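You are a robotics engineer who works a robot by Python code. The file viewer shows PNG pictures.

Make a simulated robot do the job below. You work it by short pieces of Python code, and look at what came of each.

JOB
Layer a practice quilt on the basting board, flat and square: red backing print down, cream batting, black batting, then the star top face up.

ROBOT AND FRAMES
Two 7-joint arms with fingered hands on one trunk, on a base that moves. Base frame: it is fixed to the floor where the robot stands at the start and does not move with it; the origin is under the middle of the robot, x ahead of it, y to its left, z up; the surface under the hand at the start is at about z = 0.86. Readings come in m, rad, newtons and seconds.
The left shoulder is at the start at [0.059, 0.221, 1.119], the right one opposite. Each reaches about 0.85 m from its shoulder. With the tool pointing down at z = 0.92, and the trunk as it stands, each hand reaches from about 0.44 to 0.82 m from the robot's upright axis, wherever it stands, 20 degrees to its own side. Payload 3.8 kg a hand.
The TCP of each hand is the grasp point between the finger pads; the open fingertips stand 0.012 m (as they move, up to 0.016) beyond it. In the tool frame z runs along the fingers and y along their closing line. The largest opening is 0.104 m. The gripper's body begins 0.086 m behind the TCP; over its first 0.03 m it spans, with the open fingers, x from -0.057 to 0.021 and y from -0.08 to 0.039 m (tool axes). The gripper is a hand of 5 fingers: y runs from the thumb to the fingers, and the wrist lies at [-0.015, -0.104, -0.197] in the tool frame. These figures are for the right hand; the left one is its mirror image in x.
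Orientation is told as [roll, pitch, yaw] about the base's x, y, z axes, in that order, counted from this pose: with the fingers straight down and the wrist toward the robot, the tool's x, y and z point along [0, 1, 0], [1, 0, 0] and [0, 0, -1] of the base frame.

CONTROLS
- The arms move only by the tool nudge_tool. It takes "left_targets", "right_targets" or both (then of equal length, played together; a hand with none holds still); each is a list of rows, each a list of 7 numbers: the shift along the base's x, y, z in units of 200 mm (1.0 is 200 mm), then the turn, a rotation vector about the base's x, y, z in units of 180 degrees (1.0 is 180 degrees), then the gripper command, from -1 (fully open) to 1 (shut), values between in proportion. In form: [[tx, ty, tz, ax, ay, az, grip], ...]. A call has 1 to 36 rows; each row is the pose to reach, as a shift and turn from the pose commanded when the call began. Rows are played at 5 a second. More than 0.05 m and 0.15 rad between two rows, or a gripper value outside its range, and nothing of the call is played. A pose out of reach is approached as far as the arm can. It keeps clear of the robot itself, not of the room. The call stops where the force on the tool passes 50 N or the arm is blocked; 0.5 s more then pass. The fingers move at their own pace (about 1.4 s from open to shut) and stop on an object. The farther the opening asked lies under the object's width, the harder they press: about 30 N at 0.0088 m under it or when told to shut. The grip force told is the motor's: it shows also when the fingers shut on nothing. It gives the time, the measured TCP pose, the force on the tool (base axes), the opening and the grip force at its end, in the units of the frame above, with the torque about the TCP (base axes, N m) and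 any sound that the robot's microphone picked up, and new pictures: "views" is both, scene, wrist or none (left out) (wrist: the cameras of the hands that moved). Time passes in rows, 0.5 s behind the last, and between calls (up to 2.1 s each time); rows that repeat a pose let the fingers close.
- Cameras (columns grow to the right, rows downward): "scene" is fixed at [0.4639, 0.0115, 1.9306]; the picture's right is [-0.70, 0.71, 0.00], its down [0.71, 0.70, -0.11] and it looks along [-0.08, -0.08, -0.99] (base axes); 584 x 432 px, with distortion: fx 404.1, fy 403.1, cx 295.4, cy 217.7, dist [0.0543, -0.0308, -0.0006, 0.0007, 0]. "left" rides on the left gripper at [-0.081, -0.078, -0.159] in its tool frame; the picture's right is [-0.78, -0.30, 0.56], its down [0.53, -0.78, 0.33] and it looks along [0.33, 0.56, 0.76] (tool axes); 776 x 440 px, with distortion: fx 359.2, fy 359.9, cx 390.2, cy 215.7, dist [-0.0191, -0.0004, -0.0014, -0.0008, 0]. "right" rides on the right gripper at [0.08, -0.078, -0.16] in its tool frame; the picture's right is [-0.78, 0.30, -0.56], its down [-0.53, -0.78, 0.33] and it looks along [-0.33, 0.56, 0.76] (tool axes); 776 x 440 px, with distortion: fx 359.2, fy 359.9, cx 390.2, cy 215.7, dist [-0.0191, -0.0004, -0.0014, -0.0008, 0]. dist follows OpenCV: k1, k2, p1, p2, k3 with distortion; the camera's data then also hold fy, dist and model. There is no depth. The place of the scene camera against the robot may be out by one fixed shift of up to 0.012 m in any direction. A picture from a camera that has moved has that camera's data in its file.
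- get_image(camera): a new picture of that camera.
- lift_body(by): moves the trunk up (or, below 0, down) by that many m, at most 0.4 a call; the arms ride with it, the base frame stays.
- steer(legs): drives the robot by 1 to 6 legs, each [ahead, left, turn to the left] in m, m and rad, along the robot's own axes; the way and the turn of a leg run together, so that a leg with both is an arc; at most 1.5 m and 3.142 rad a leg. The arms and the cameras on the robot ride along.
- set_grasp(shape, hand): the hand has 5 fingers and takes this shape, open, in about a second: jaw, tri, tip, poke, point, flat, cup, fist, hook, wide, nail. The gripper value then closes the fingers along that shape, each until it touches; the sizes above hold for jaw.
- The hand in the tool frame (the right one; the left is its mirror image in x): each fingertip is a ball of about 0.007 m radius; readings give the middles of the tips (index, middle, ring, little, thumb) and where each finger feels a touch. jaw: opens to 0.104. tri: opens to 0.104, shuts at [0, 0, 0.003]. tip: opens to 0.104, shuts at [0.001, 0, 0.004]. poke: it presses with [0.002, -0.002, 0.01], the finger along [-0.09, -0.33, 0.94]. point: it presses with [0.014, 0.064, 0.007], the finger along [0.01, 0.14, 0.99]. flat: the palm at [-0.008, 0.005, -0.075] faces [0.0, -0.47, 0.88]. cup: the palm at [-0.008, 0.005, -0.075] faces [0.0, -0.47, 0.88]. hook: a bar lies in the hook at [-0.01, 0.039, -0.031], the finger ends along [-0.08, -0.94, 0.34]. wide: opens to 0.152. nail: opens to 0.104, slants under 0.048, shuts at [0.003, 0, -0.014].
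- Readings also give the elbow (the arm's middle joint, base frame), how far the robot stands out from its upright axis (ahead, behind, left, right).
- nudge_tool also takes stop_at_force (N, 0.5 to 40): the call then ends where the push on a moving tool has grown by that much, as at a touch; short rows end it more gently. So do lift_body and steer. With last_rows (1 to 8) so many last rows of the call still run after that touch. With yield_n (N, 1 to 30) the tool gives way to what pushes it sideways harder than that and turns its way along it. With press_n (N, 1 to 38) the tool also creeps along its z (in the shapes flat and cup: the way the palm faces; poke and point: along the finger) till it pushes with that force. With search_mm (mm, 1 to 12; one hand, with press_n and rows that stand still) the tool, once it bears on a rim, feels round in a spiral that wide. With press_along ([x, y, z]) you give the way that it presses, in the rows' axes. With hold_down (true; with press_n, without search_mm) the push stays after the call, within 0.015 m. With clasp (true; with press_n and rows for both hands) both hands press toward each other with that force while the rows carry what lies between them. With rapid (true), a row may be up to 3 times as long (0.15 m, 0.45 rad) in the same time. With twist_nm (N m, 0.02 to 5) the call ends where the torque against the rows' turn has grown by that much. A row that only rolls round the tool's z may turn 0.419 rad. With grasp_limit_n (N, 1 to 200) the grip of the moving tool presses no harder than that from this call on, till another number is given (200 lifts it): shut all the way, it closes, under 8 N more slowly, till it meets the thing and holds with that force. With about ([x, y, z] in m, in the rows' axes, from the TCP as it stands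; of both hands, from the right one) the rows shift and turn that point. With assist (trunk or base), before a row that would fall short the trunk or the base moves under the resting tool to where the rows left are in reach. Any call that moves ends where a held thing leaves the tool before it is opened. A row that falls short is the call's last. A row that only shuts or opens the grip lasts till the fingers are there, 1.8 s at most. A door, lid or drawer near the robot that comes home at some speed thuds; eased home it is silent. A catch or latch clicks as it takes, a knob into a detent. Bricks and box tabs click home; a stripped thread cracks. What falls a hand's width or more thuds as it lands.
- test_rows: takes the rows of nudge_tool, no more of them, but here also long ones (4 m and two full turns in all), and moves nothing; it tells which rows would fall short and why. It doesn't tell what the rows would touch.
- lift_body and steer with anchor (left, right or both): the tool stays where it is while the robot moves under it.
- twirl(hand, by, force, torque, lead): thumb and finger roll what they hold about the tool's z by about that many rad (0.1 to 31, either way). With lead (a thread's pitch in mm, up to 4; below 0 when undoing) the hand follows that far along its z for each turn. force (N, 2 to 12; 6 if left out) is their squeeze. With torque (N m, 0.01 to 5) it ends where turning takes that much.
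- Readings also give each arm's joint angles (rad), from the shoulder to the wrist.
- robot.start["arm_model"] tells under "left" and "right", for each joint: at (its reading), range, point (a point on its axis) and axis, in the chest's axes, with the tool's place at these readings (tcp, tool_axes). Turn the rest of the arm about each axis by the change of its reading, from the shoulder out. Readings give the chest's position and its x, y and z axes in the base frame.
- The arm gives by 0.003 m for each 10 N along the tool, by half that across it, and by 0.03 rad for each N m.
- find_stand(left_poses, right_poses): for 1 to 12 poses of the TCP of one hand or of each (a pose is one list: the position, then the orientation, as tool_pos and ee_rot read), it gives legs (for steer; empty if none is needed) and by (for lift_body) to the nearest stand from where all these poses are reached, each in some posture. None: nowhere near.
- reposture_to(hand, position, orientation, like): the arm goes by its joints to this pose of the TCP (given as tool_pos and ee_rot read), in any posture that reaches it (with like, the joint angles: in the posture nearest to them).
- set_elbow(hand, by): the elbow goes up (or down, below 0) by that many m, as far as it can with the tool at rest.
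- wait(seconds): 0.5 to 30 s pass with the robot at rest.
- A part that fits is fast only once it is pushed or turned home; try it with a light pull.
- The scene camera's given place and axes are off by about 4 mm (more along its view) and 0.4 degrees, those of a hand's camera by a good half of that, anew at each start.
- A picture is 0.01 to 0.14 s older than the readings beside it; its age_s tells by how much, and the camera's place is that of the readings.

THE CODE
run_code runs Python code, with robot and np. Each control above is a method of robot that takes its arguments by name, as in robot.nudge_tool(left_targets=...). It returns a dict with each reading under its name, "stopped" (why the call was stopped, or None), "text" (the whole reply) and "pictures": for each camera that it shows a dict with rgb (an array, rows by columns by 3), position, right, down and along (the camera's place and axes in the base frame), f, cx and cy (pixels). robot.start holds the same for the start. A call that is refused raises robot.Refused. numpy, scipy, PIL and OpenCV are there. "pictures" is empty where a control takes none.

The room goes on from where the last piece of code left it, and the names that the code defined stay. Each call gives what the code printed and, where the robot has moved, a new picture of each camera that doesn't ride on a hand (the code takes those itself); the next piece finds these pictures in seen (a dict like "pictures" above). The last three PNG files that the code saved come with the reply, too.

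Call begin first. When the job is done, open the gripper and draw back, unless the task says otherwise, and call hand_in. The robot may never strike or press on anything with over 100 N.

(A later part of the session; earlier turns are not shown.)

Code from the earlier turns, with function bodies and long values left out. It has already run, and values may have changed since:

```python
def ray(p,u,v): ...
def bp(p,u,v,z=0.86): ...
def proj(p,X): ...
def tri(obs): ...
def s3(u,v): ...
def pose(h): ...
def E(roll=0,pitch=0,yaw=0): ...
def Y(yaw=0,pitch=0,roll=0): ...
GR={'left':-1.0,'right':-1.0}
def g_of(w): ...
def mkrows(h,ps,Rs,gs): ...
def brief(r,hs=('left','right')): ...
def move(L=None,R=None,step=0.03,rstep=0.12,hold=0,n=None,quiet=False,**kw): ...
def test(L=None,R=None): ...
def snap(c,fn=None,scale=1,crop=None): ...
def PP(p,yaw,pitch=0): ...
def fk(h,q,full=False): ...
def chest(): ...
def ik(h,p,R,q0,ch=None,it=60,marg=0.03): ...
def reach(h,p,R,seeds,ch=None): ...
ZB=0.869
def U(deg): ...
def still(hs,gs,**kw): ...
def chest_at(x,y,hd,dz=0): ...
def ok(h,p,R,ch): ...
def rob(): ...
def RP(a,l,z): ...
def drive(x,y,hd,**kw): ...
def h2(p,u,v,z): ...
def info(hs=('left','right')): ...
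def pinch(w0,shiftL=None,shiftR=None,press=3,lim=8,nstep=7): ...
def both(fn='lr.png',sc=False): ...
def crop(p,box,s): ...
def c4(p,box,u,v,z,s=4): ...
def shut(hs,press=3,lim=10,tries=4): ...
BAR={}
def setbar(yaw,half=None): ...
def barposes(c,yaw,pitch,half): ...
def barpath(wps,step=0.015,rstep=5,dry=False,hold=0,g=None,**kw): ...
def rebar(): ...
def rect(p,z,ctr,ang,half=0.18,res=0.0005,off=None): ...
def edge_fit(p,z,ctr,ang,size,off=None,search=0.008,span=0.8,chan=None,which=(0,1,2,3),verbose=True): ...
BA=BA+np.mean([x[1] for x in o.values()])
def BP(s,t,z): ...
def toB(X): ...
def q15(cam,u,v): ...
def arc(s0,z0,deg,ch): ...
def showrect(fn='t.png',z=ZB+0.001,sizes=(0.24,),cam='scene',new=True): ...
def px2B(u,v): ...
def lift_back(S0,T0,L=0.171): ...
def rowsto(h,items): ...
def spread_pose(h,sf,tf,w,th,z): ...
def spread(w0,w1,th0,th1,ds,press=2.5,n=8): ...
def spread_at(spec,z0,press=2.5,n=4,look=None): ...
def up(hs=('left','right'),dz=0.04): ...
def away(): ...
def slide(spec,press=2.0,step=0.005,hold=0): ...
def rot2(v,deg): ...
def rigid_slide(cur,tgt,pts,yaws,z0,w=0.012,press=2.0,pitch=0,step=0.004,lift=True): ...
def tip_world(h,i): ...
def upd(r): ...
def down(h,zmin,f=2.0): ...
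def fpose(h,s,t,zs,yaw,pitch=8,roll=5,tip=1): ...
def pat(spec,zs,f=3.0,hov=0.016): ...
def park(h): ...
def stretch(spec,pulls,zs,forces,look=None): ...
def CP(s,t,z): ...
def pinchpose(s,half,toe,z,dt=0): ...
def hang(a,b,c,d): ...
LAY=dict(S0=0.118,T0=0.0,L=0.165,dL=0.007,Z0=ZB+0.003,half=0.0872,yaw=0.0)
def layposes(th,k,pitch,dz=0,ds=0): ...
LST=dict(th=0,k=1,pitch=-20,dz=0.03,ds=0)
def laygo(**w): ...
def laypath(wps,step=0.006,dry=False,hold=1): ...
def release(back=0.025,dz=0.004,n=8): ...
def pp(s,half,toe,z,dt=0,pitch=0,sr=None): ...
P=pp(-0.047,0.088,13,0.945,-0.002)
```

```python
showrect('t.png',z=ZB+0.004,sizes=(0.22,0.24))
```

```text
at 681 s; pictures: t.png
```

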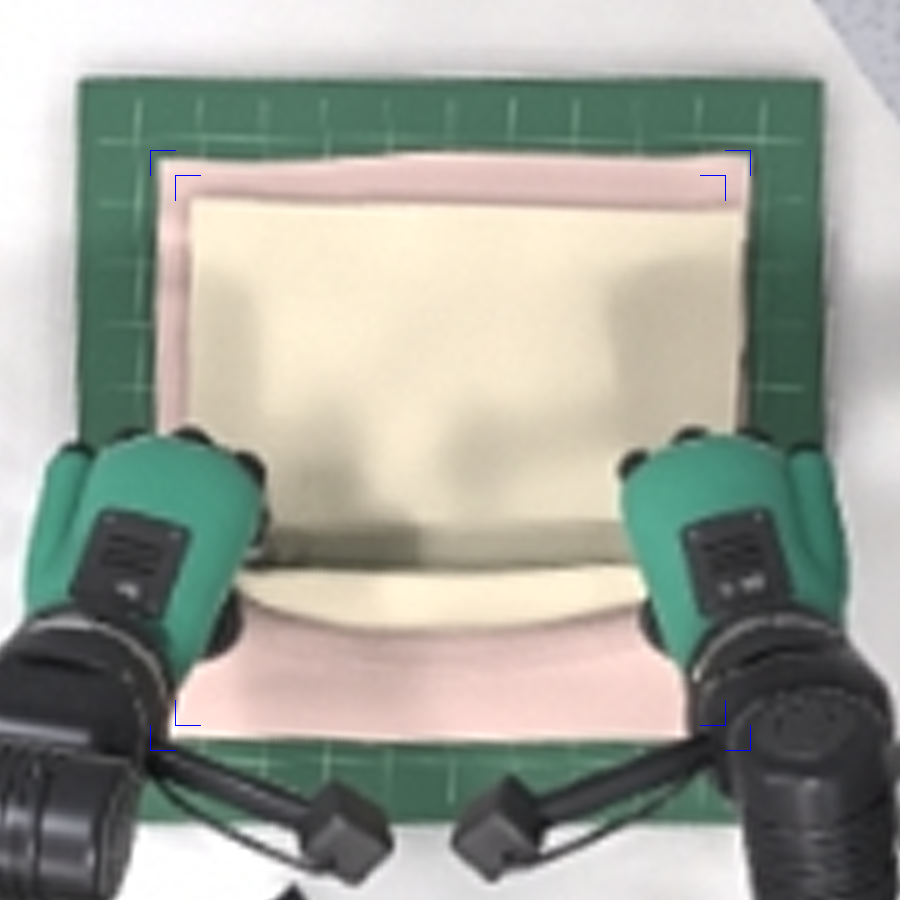

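```python
still(('left','right'),[1.0]*2,grasp_limit_n=8)
setbar(BA)
LAY.update(S0=0.098,T0=-0.002,L=0.164,dL=0.0,half=BAR['half'])
LST.update(th=80.5,k=0.89,pitch=0,dz=0,ds=0)
print([toB(x[0]) for x in layposes(**LST)],[toB(pose(h)[0]) for h in('left','right')])
laypath([dict(th=65,k=0.885,pitch=-8),dict(th=46,k=0.895,pitch=-18)],step=0.005)
both('lr0.png')
laypath([dict(th=30,k=0.92,pitch=-20),dict(th=15,k=0.955),dict(th=4,k=0.99),dict(th=2,k=1.0,dz=0.015)],step=0.007,hold=0)
LAY.update(S0=0.111,dL=0.008); LST['ds']=-0.013
laypath([dict(th=0,k=1.0,dz=0.015,ds=0.010)],step=0.002,hold=6)
robot.wait(seconds=1.5)
both()
```

```text
left p [0.6334 0.0619 0.8979] rot [  0.3   0.  -54.9] F [-0.3, 0.3, -0.8] w 0.0 gf 8.1
right p [ 0.5159 -0.0715  0.8936] rot [  0.    0.1 -28.5] F [0.7, 0.0, -0.6] w 0.0 gf 8.0
   tips [-0.0071, 0.0028, 0.0046] [0.0006, -0.0121, 0.0037] touch None meanF [0.15, -0.31, -0.09]
   tips [0.0067, 0.0017, 0.004] [0.0008, -0.0128, 0.0043] touch None meanF [0.49, -0.21, 0.13]
[ 0.5746 -0.0048  0.8958] 0.08888448964808199 -41.37390873894349
[array([-0.046 ,  0.0869,  0.8961]), array([-0.046 , -0.0909,  0.8961])] [array([-0.0467,  0.0884,  0.8979]), array([-0.0454, -0.0894,  0.8936])]
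left p [0.6623 0.0342 0.973 ] rot [  4.2 -17.4 -55.5] F [0.2, -0.3, -0.3] w 0.0 gf 7.9
right p [ 0.5415 -0.0983  0.9743] rot [ -4.4 -17.4 -27.8] F [-0.2, 0.2, 0.1] w 0.0 gf 8.1
{'th': 46, 'k': 0.895, 'pitch': -18, 'dz': 0, 'ds': 0} [array([-0.0067,  0.087 ,  0.973 ]), array([-0.0084, -0.0923,  0.9743])]
left p [ 0.7362 -0.0321  1.0507] rot [  4.7 -19.4 -55.7] F [0.1, 0.2, 0.1] w 0.0 gf 8.0
right p [ 0.6191 -0.1642  1.051 ] rot [ -4.7 -19.1 -27.9] F [-0.8, -0.7, -0.1] w 0.0 gf 7.3
{'th': 2, 'k': 1.0, 'pitch': -20, 'dz': 0.015, 'ds': 0} [array([0.0926, 0.0868, 1.0507]), array([ 0.0933, -0.0897,  1.051 ])]
left p [ 0.7555 -0.0506  1.0534] rot [  7.8 -18.8 -56.8] F [0.2, 0.5, -0.4] w 0.0 gf 8.3
right p [ 0.639  -0.1837  1.046 ] rot [ -2.1 -19.8 -28.1] F [-0.6, -0.3, -0.3] w 0.0 gf 8.1
{'th': 0, 'k': 1.0, 'pitch': -20, 'dz': 0.015, 'ds': 0.01} [array([0.1193, 0.0859, 1.0534]), array([ 0.1212, -0.091 ,  1.046 ])]
at 697 s; pictures: scene, lr0.png, lr.png
```

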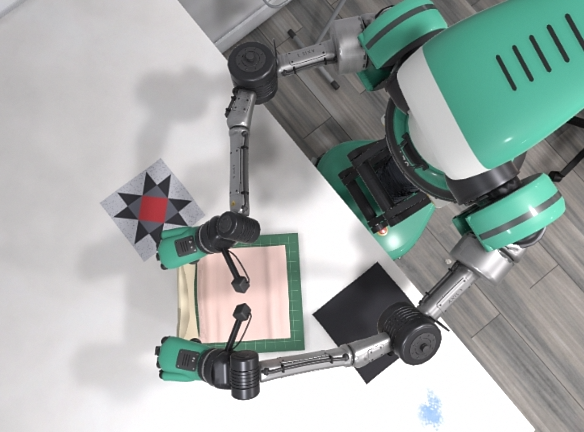

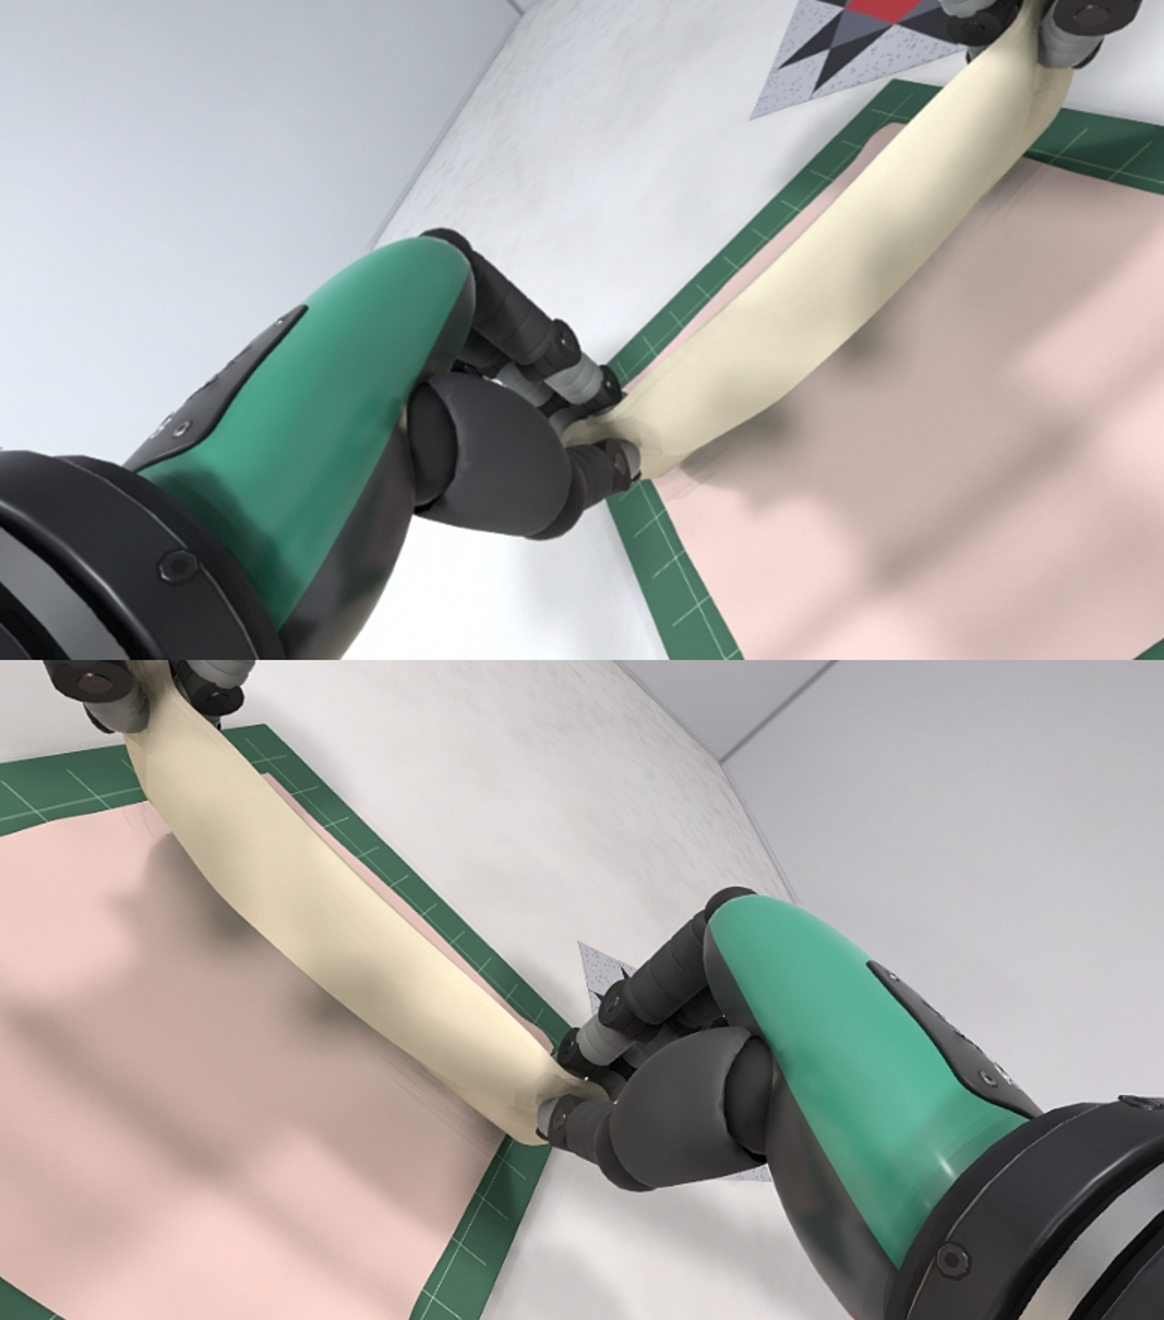

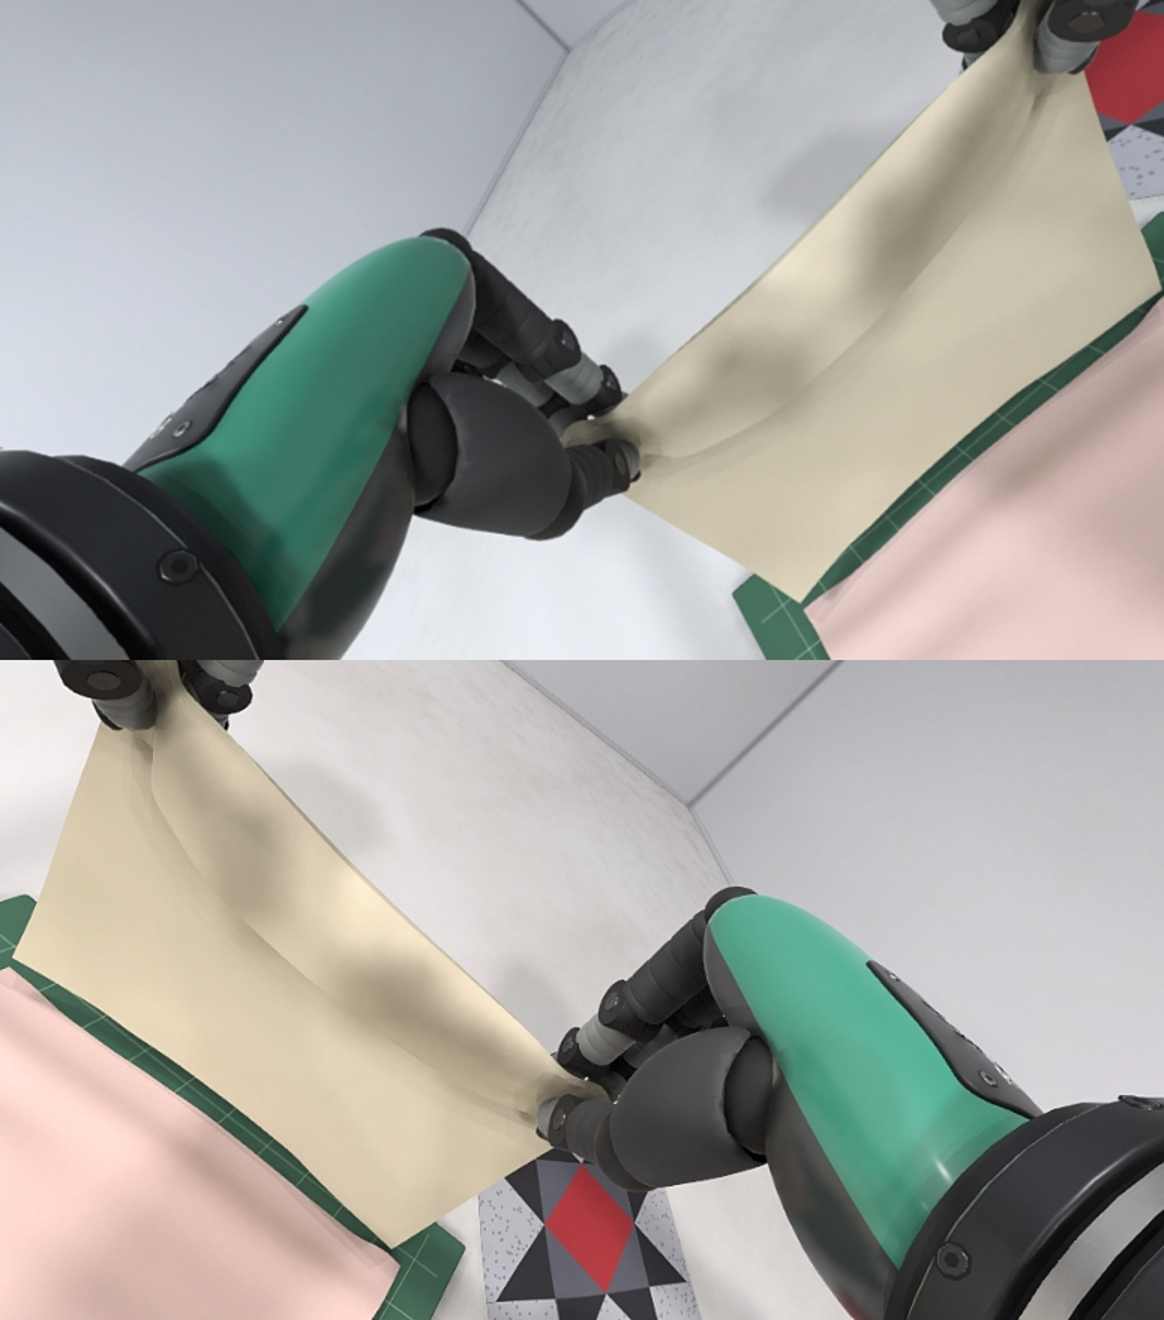

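```python
BAR['yaw']=BA
hang((800,604),(1159,291),(12,958),(392,1249))
print('red FL',toB(tri([q15('left',804,607),q15('right',10,967)])))
print('board FL',toB(tri([q15('left',733,594),q15('right',29,894)])))
for c,u,v in(('left',733,594),('right',29,894),('right',466,1247),('right',400,1267),('left',804,607)): print(c,toB(bp(*q15(c,u,v),ZB)))
def solve_edge(cam,a,b,length,ref=None):
    """corner pair with known distance and level edge, from one camera"""
    best=None
    for z in np.arange(0.86,0.95,0.0005):
        A=bp(*q15(cam,*a),z);B=bp(*q15(cam,*b),z); e=abs(np.linalg.norm(A-B)-length)
        if best is None or e<best[0]: best=(e,toB(A),toB(B))
    print(cam,best[1],best[2])
solve_edge('left',(800,604),(1159,291),0.217);solve_edge('right',(12,958),(392,1249),0.217)
```

```text
FL rel bar s -0.0058 t 0.1168 z -0.1683 board [0.1144 0.1142 0.8814]
FR rel bar s 0.0054 t -0.1080 z -0.1850 board [ 0.1256 -0.1106  0.8647]
edge yaw rel bar 2.85 rel board 2.85 len 0.2257
red FL [0.1177 0.1176 0.8681]
board FL [0.1542 0.1545 0.8603]
left [0.1455 0.1504 0.869 ]
right [0.153  0.1496 0.869 ]
right [ 0.1523 -0.1477  0.869 ]
right [ 0.1206 -0.1189  0.869 ]
left [0.115  0.1172 0.869 ]
left [0.1116 0.1141 0.8815] [ 0.1155 -0.1029  0.8815]
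right [0.1145 0.1116 0.887 ] [ 0.1166 -0.1055  0.887 ]
at 697 s; pictures: none, as the robot has not moved
```

```python
LAY.update(dL=-0.001)
laypath([dict(dz=0.0151)],hold=6)
robot.wait(seconds=2)
both()
```

```text
left p [ 0.7572 -0.0494  1.0525] rot [  4.8 -19.8 -55.6] F [0.2, -0.6, 0.3] w 0.0 gf 7.3
right p [ 0.6385 -0.1825  1.0542] rot [ -4.9 -19.5 -27.8] F [0.0, 0.2, 0.4] w 0.0 gf 7.9
{'th': 0, 'k': 1.0, 'pitch': -20, 'dz': 0.0151, 'ds': 0.01} [array([0.1198, 0.0879, 1.0525]), array([ 0.12  , -0.0904,  1.0542])]
at 702 s; pictures: scene, lr.png
```

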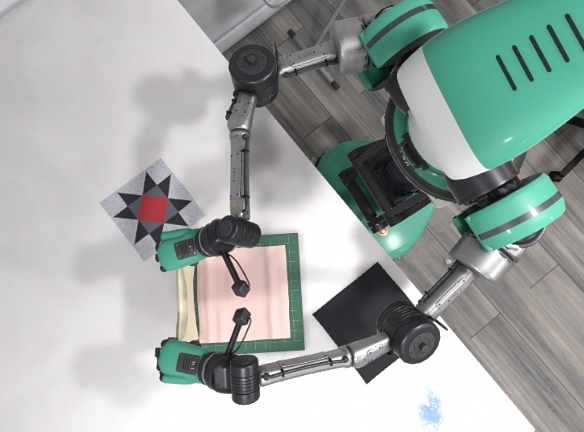

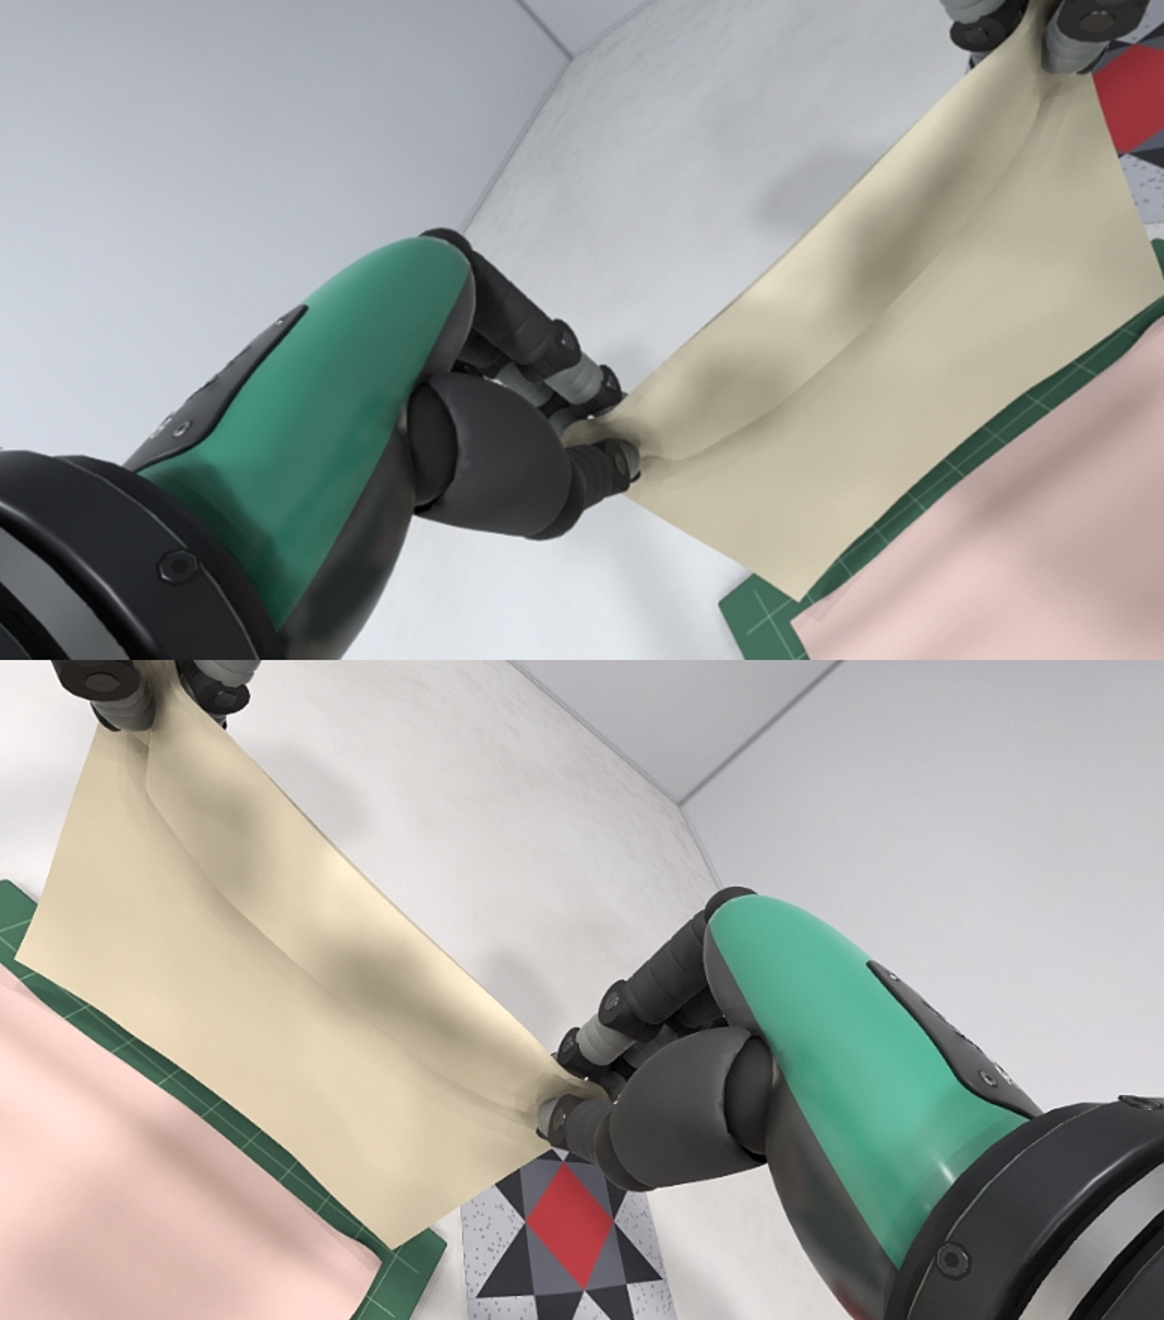

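```python
hang((800,602),(1167,294),(15,959),(393,1250))
solve_edge('left',(800,602),(1167,294),0.217);solve_edge('right',(15,959),(393,1250),0.217)
print('board FL',toB(tri([q15('left',719,604),q15('right',9,879)])))
LAY.update(T0=0.0,dL=0.001)
laypath([dict(dz=0.002,ds=0.009)],step=0.002,hold=2)
both()
```

```text
FL rel bar s -0.0120 t 0.1005 z -0.1563 board [0.1079 0.0992 0.8971]
FR rel bar s -0.0058 t -0.1084 z -0.1588 board [ 0.1141 -0.1096  0.8945]
edge yaw rel bar 1.70 rel board 1.70 len 0.2089
left [0.1107 0.1028 0.8835] [ 0.1163 -0.1142  0.8835]
right [0.1165 0.1043 0.887 ] [ 0.1211 -0.1125  0.887 ]
board FL [0.1441 0.1463 0.8765]
left p [ 0.7587 -0.0507  1.0386] rot [  5.2 -19.4 -55.9] F [-1.2, 0.0, 0.2] w 0.0 gf 8.0
right p [ 0.6378 -0.1826  1.036 ] rot [ -4.9 -19.5 -27.8] F [1.2, 0.6, -0.9] w 0.0 gf 7.9
{'th': 0, 'k': 1.0, 'pitch': -20, 'dz': 0.002, 'ds': 0.009} [array([0.1218, 0.0879, 1.0386]), array([ 0.1195, -0.091 ,  1.036 ])]
at 704 s; pictures: scene, lr.png
```

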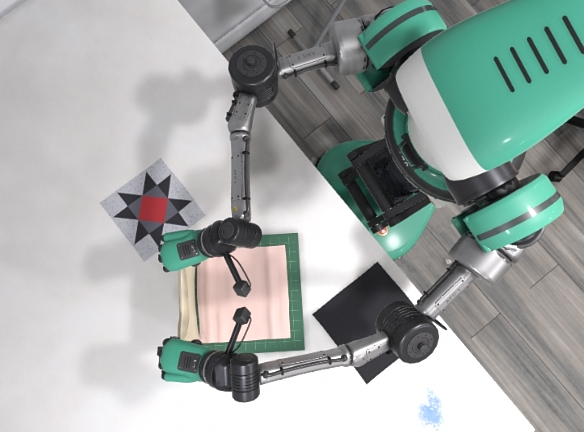

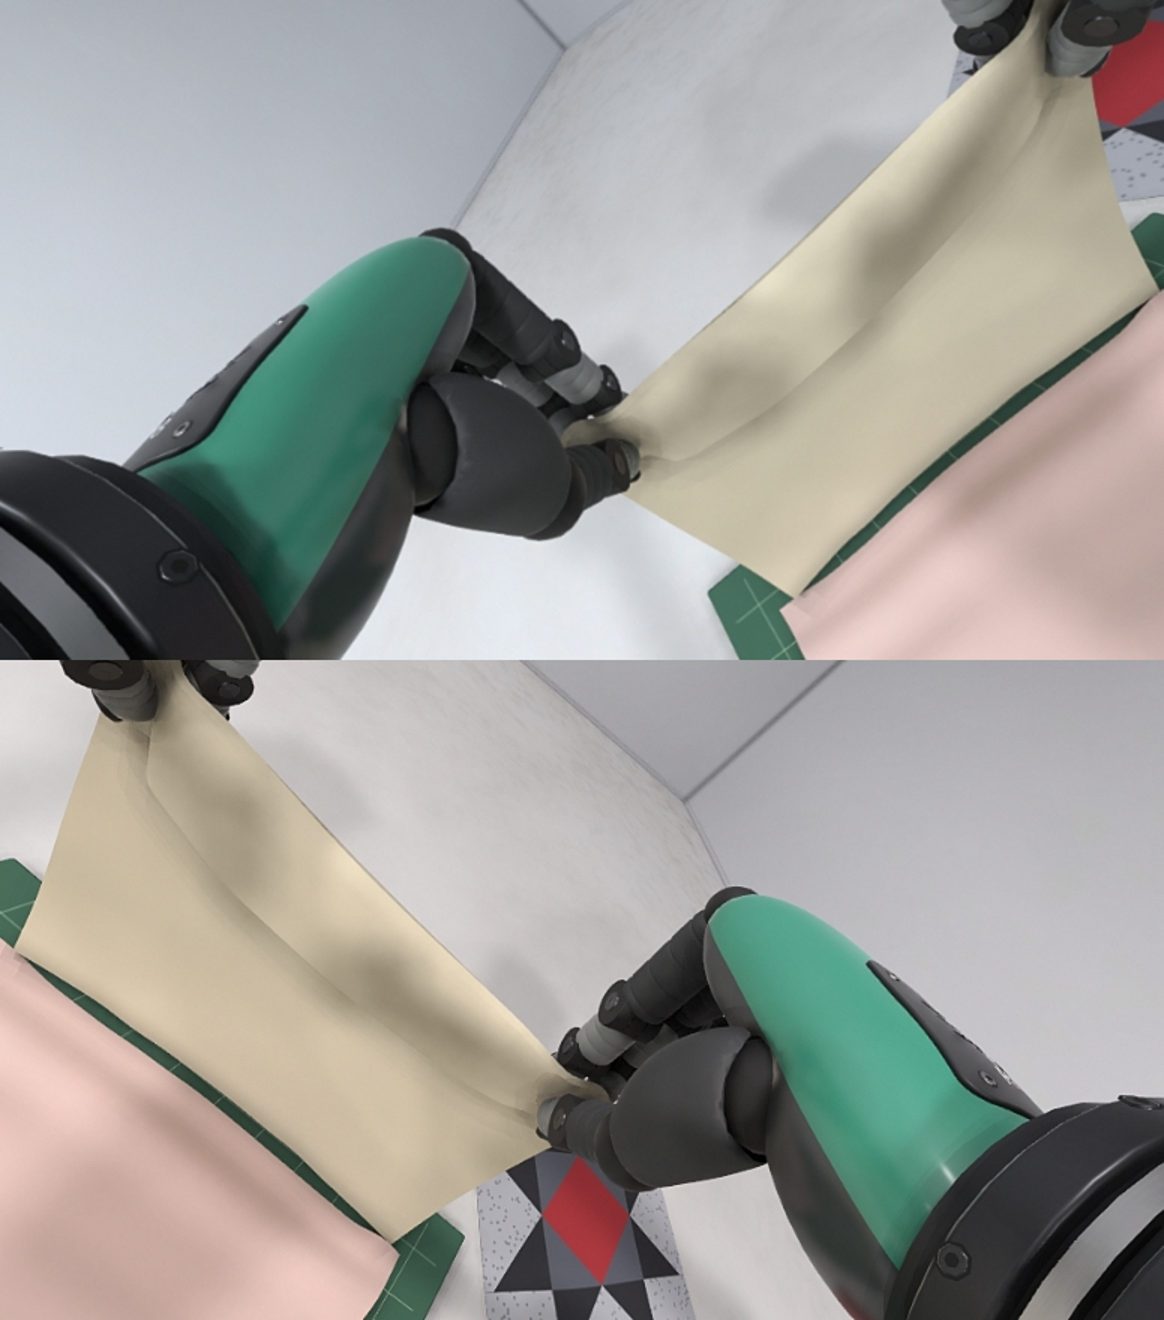

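```python
LAY.update(L=0.167); LST.update(k=0.166/0.167,dz=0)
laypath([dict(k=0.984),dict(ds=0.003,th=5,k=0.982),dict(th=15,k=0.975)],step=0.003)
both()
laypath([dict(th=30,k=0.948),dict(th=48,k=0.922)],step=0.005)
showrect('t.png',z=ZB+0.004,sizes=(0.22,0.24))
```

```text
left p [ 0.7218 -0.0166  1.0306] rot [  5.2 -19.4 -55.9] F [-0.8, 0.3, 0.5] w 0.0 gf 8.1
right p [ 0.6062 -0.1495  1.0276] rot [ -4.3 -19.2 -27.5] F [0.0, 0.0, 0.1] w 0.0 gf 7.9
{'th': 15, 'k': 0.975, 'pitch': -20, 'dz': 0, 'ds': 0.003} [array([0.0716, 0.0888, 1.0306]), array([ 0.0739, -0.0874,  1.0276])]
left p [0.6685 0.0331 0.9751] rot [  5.7 -19.3 -55.5] F [-0.5, 0.5, -0.1] w 0.0 gf 8.2
right p [ 0.5494 -0.1009  0.9747] rot [ -4.4 -19.6 -27.6] F [-0.2, -0.1, 0.8] w 0.0 gf 7.8
{'th': 48, 'k': 0.922, 'pitch': -20, 'dz': 0, 'ds': 0.003} [array([-0.0013,  0.0903,  0.9751]), array([-0.0008, -0.089 ,  0.9747])]
at 712 s; pictures: scene, lr.png, t.png
```

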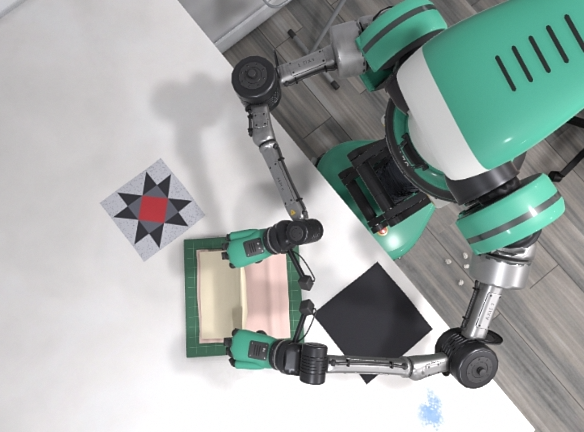

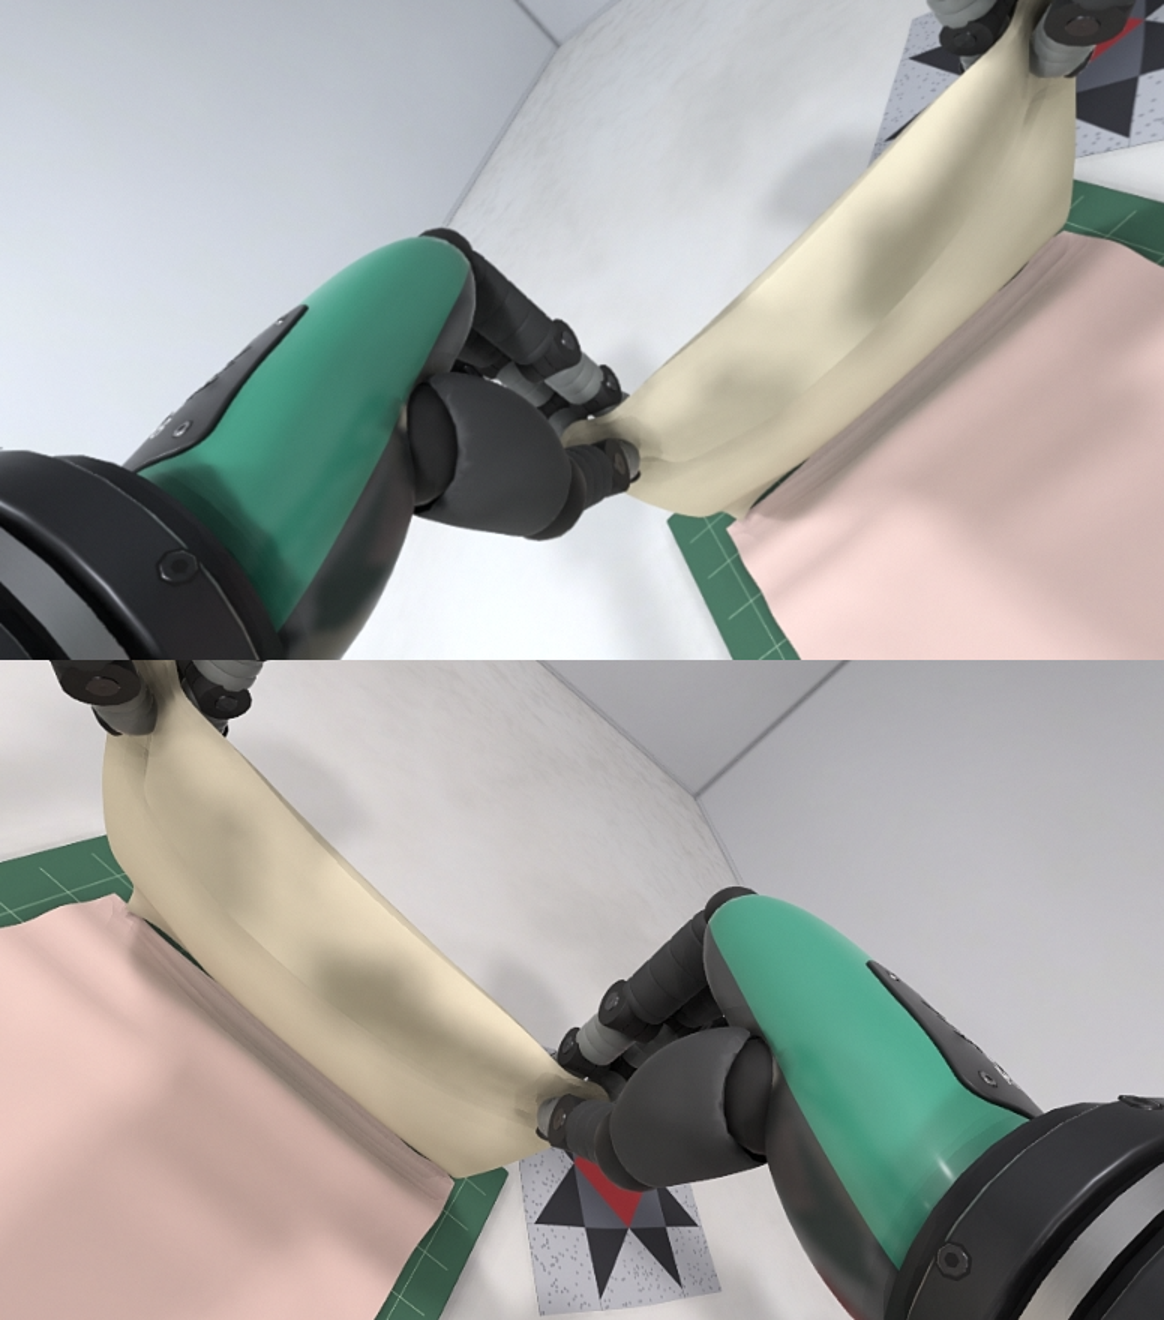

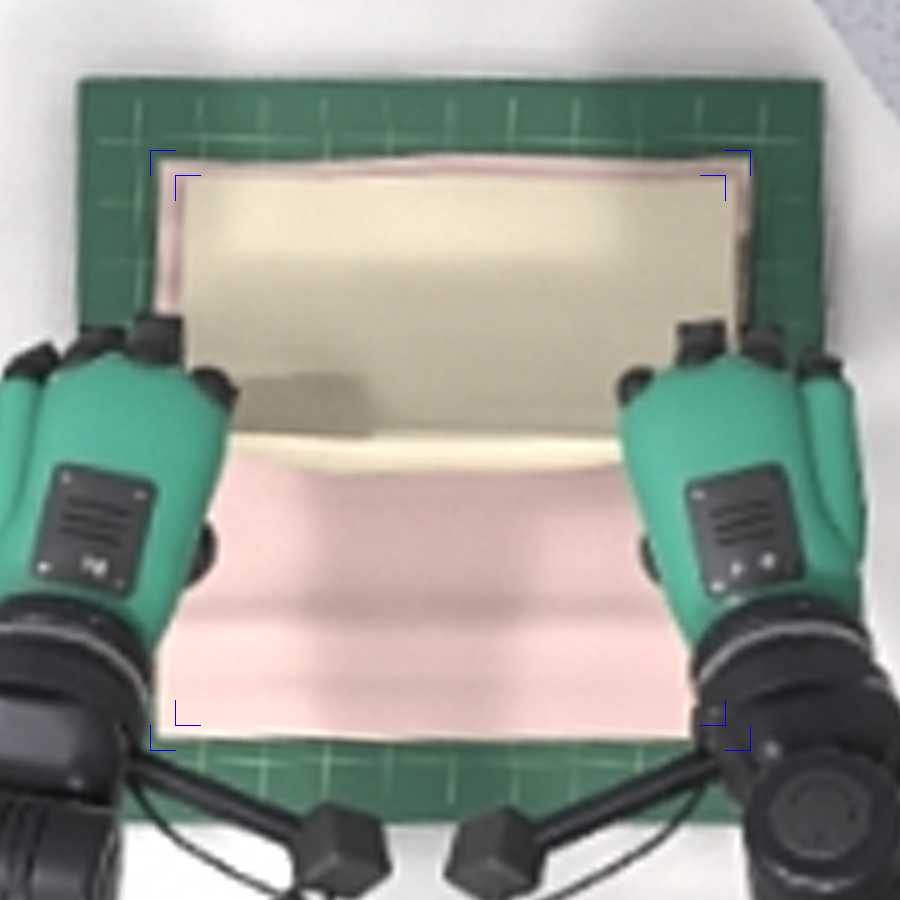

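```python
laypath([dict(th=56,k=0.905,pitch=-6),dict(th=63,k=0.89,pitch=8)],step=0.004,dry=True)
laypath([dict(th=56,k=0.905,pitch=-6),dict(th=63,k=0.89,pitch=8)],step=0.004)
showrect('t0.png',z=ZB+0.004,sizes=(0.22,0.24))
both()
```

```text
every row is in reach
left p [0.6544 0.043  0.9383] rot [ -1.4   8.  -54.6] F [0.0, 0.4, 0.0] w 0.0 gf 8.6
right p [ 0.5375 -0.0889  0.9408] rot [  2.    7.8 -27.7] F [-0.4, 0.3, 0.3] w 0.0 gf 8.0
{'th': 63, 'k': 0.89, 'pitch': 8, 'dz': 0, 'ds': 0.003} [array([-0.0184,  0.0883,  0.9383]), array([-0.0177, -0.088 ,  0.9408])]
at 715 s; pictures: scene, t0.png, lr.png
```

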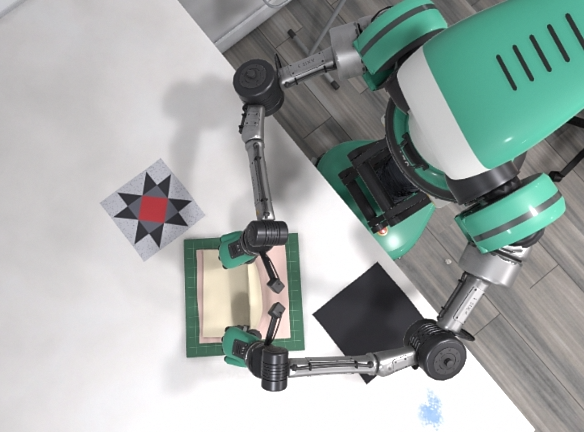

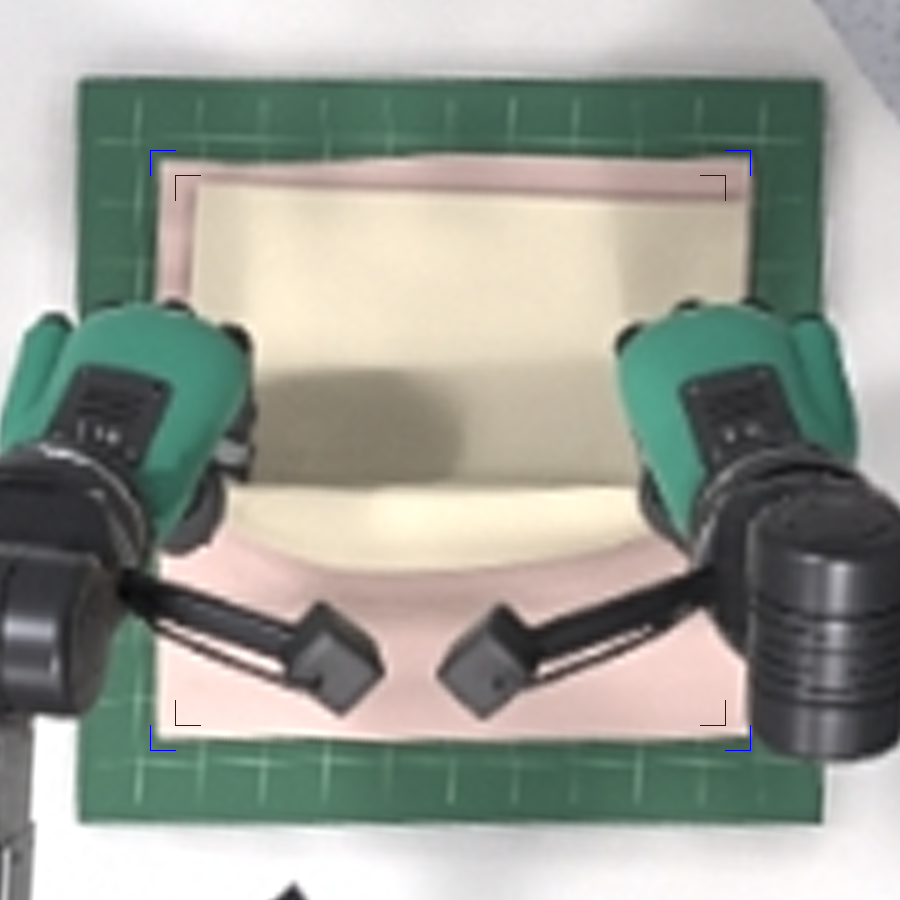

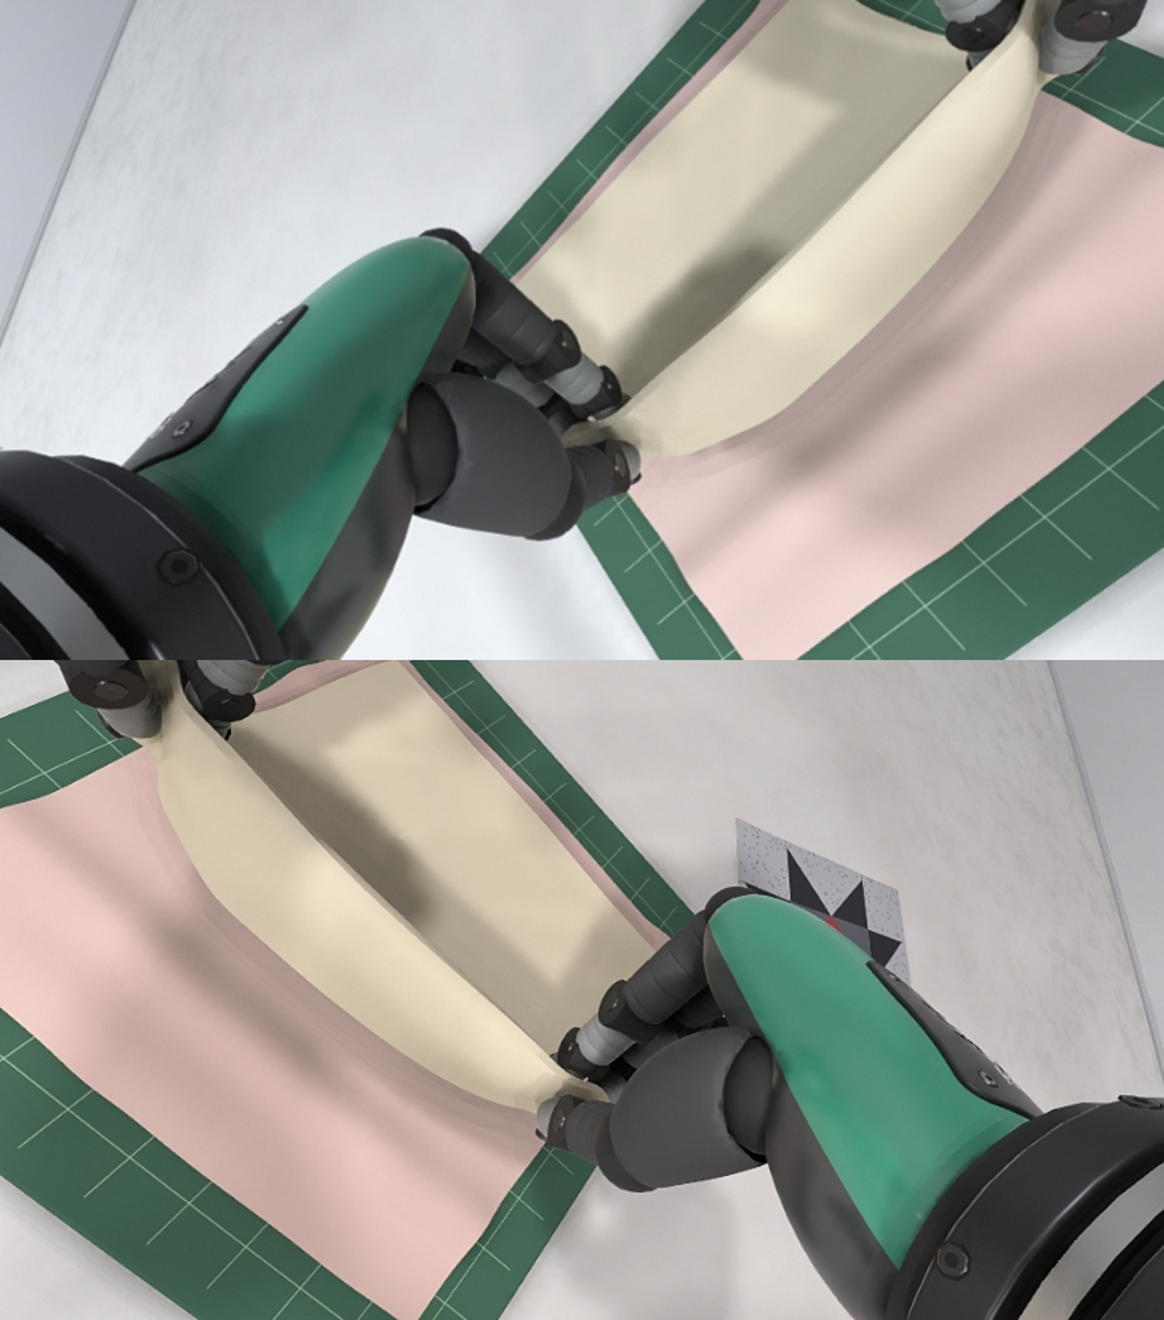

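```python
laypath([dict(th=55,k=0.90,pitch=-10),dict(th=44,k=0.92,pitch=-20),dict(th=30,k=0.95),dict(th=15,k=0.98),dict(th=5,k=1.0,dz=0.004),dict(th=3,k=1.0,dz=0.012)],step=0.007,hold=0)
LAY.update(T0=0.0025,dL=0.001)
laypath([dict(th=0,k=1.0,dz=0.012,ds=0.009)],step=0.002,hold=6)
robot.wait(seconds=2)
laypath([dict(dz=0.0,k=0.995)],step=0.002,hold=2)
both()
```

```text
left p [ 0.7469 -0.0398  1.0512] rot [  5.4 -19.4 -55.7] F [-0.8, 0.6, -0.5] w 0.0 gf 7.8
right p [ 0.6279 -0.1714  1.049 ] rot [ -4.8 -19.4 -27.7] F [0.6, 1.0, -0.2] w 0.0 gf 7.4
{'th': 3, 'k': 1.0, 'pitch': -20, 'dz': 0.012, 'ds': 0.003} [array([0.1057, 0.0882, 1.0512]), array([ 0.1047, -0.0892,  1.049 ])]
left p [ 0.7598 -0.0465  1.0511] rot [  5.4 -19.4 -56.3] F [-0.4, -0.3, -0.8] w 0.0 gf 8.1
right p [ 0.6403 -0.1797  1.0499] rot [ -4.1 -19.6 -27.9] F [0.4, 0.3, 0.9] w 0.0 gf 7.4
{'th': 0, 'k': 1.0, 'pitch': -20, 'dz': 0.012, 'ds': 0.009} [array([0.1198, 0.0918, 1.0511]), array([ 0.1195, -0.0872,  1.0499])]
left p [ 0.7601 -0.0477  1.0394] rot [  5.3 -19.5 -55.7] F [-0.4, -0.3, 0.0] w 0.0 gf 8.0
right p [ 0.6414 -0.1798  1.0387] rot [ -4.5 -18.9 -27.7] F [0.1, 0.7, -0.6] w 0.0 gf 8.0
{'th': 0, 'k': 0.995, 'pitch': -20, 'dz': 0.0, 'ds': 0.009} [array([0.1208, 0.0911, 1.0394]), array([ 0.1204, -0.0865,  1.0387])]
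at 728 s; pictures: scene, lr.png
```

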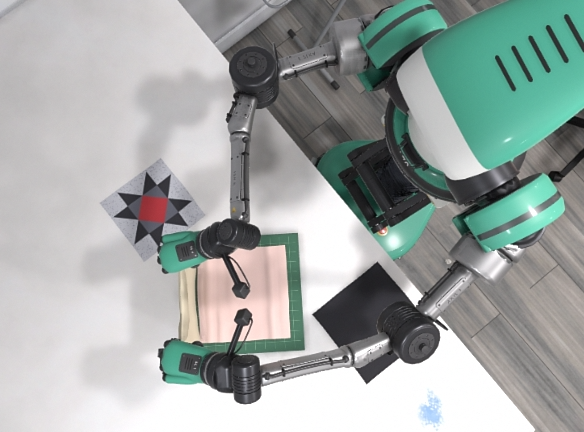

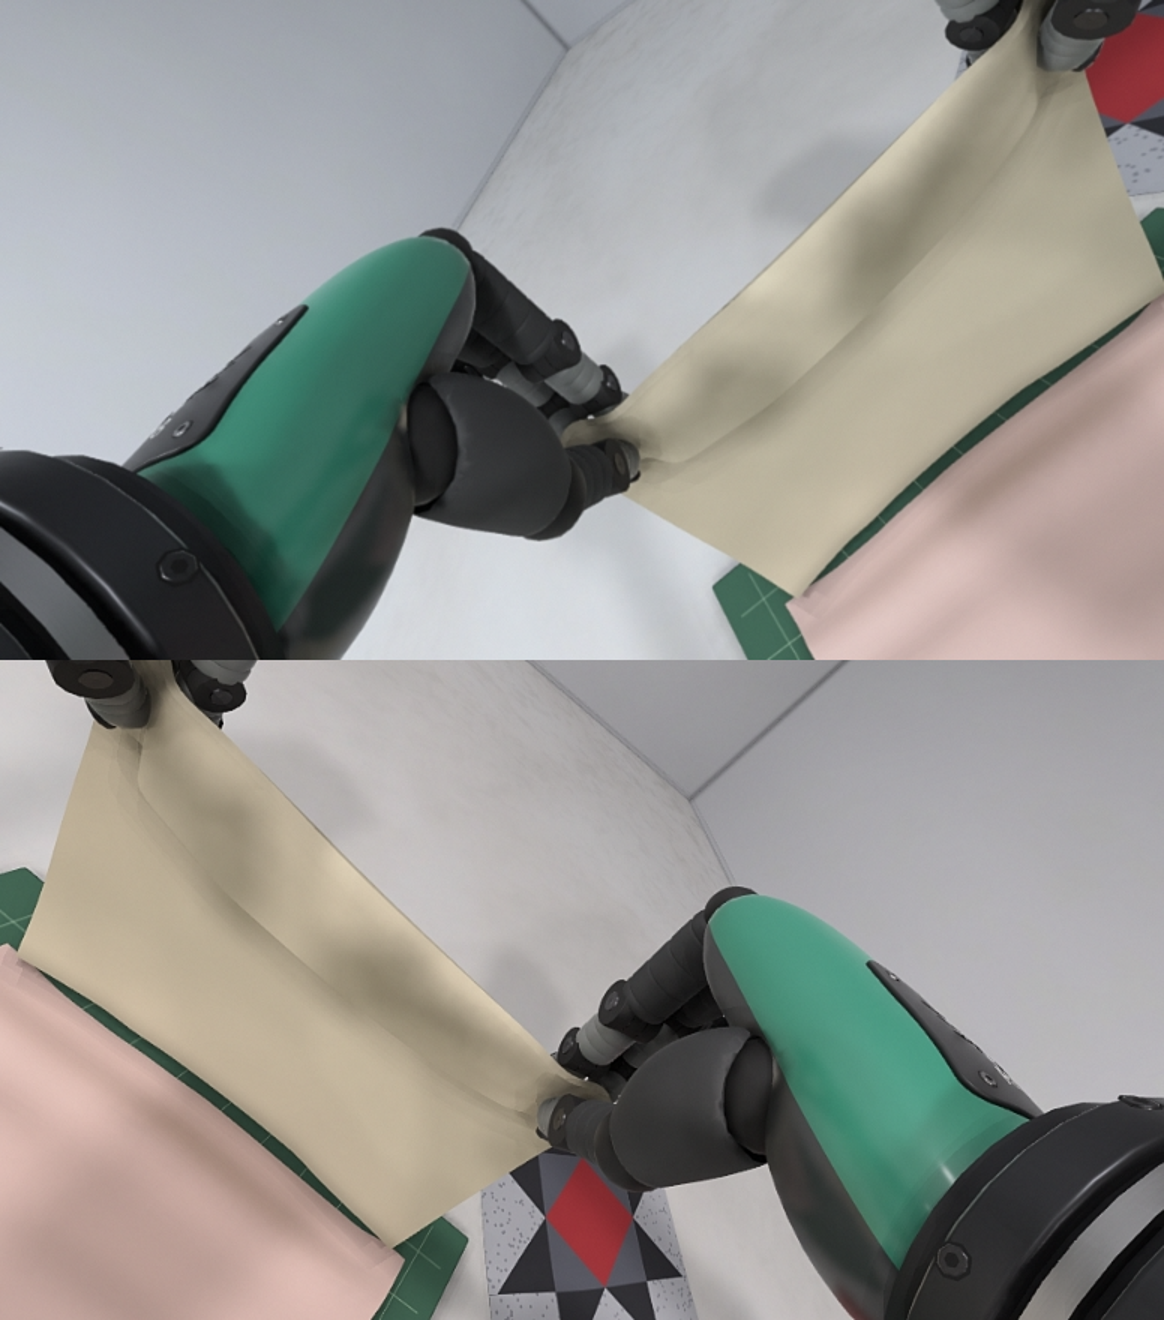

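```python
laypath([dict(k=0.984),dict(ds=0.003,th=5,k=0.982),dict(th=15,k=0.975)],step=0.003,hold=0)
laypath([dict(th=30,k=0.945),dict(th=47,k=0.91)],step=0.005)
showrect('t0.png',z=ZB+0.004,sizes=(0.22,0.24))
LAY.update(dL=0.004)
laypath([dict(th=55,k=0.875,pitch=-10),dict(th=61,k=0.845,pitch=3)],step=0.004)
showrect('t.png',z=ZB+0.004,sizes=(0.22,0.24))
both()
```

```text
left p [ 0.722  -0.0135  1.0301] rot [  5.3 -19.5 -55.7] F [-0.7, 0.9, 0.4] w 0.0 gf 8.4
right p [ 0.6074 -0.1462  1.0297] rot [ -4.8 -19.4 -27.7] F [-0.1, 0.0, 0.0] w 0.0 gf 8.7
{'th': 15, 'k': 0.975, 'pitch': -20, 'dz': 0.0, 'ds': 0.003} [array([0.0696, 0.0912, 1.0301]), array([ 0.0726, -0.0841,  1.0297])]
left p [0.6735 0.0304 0.976 ] rot [  5.3 -19.5 -55.7] F [-1.1, 0.4, 0.4] w 0.0 gf 8.1
right p [ 0.5521 -0.1025  0.9744] rot [ -4.2 -19.5 -27.8] F [1.6, 0.5, 0.8] w 0.0 gf 8.4
{'th': 47, 'k': 0.91, 'pitch': -20, 'dz': 0.0, 'ds': 0.003} [array([0.0042, 0.0916, 0.976 ]), array([ 0.0023, -0.0884,  0.9744])]
left p [0.6604 0.041  0.9404] rot [ -0.1   3.3 -54.1] F [0.5, -0.3, -0.1] w 0.0 gf 7.8
right p [ 0.546  -0.0938  0.9398] rot [  1.5   2.7 -27.3] F [0.1, 1.0, 0.0] w 0.0 gf 8.4
{'th': 61, 'k': 0.845, 'pitch': 3, 'dz': 0.0, 'ds': 0.003} [array([-0.0126,  0.0908,  0.9404]), array([-0.0081, -0.0859,  0.9398])]
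at 740 s; pictures: scene, t0.png, t.png, lr.png
```

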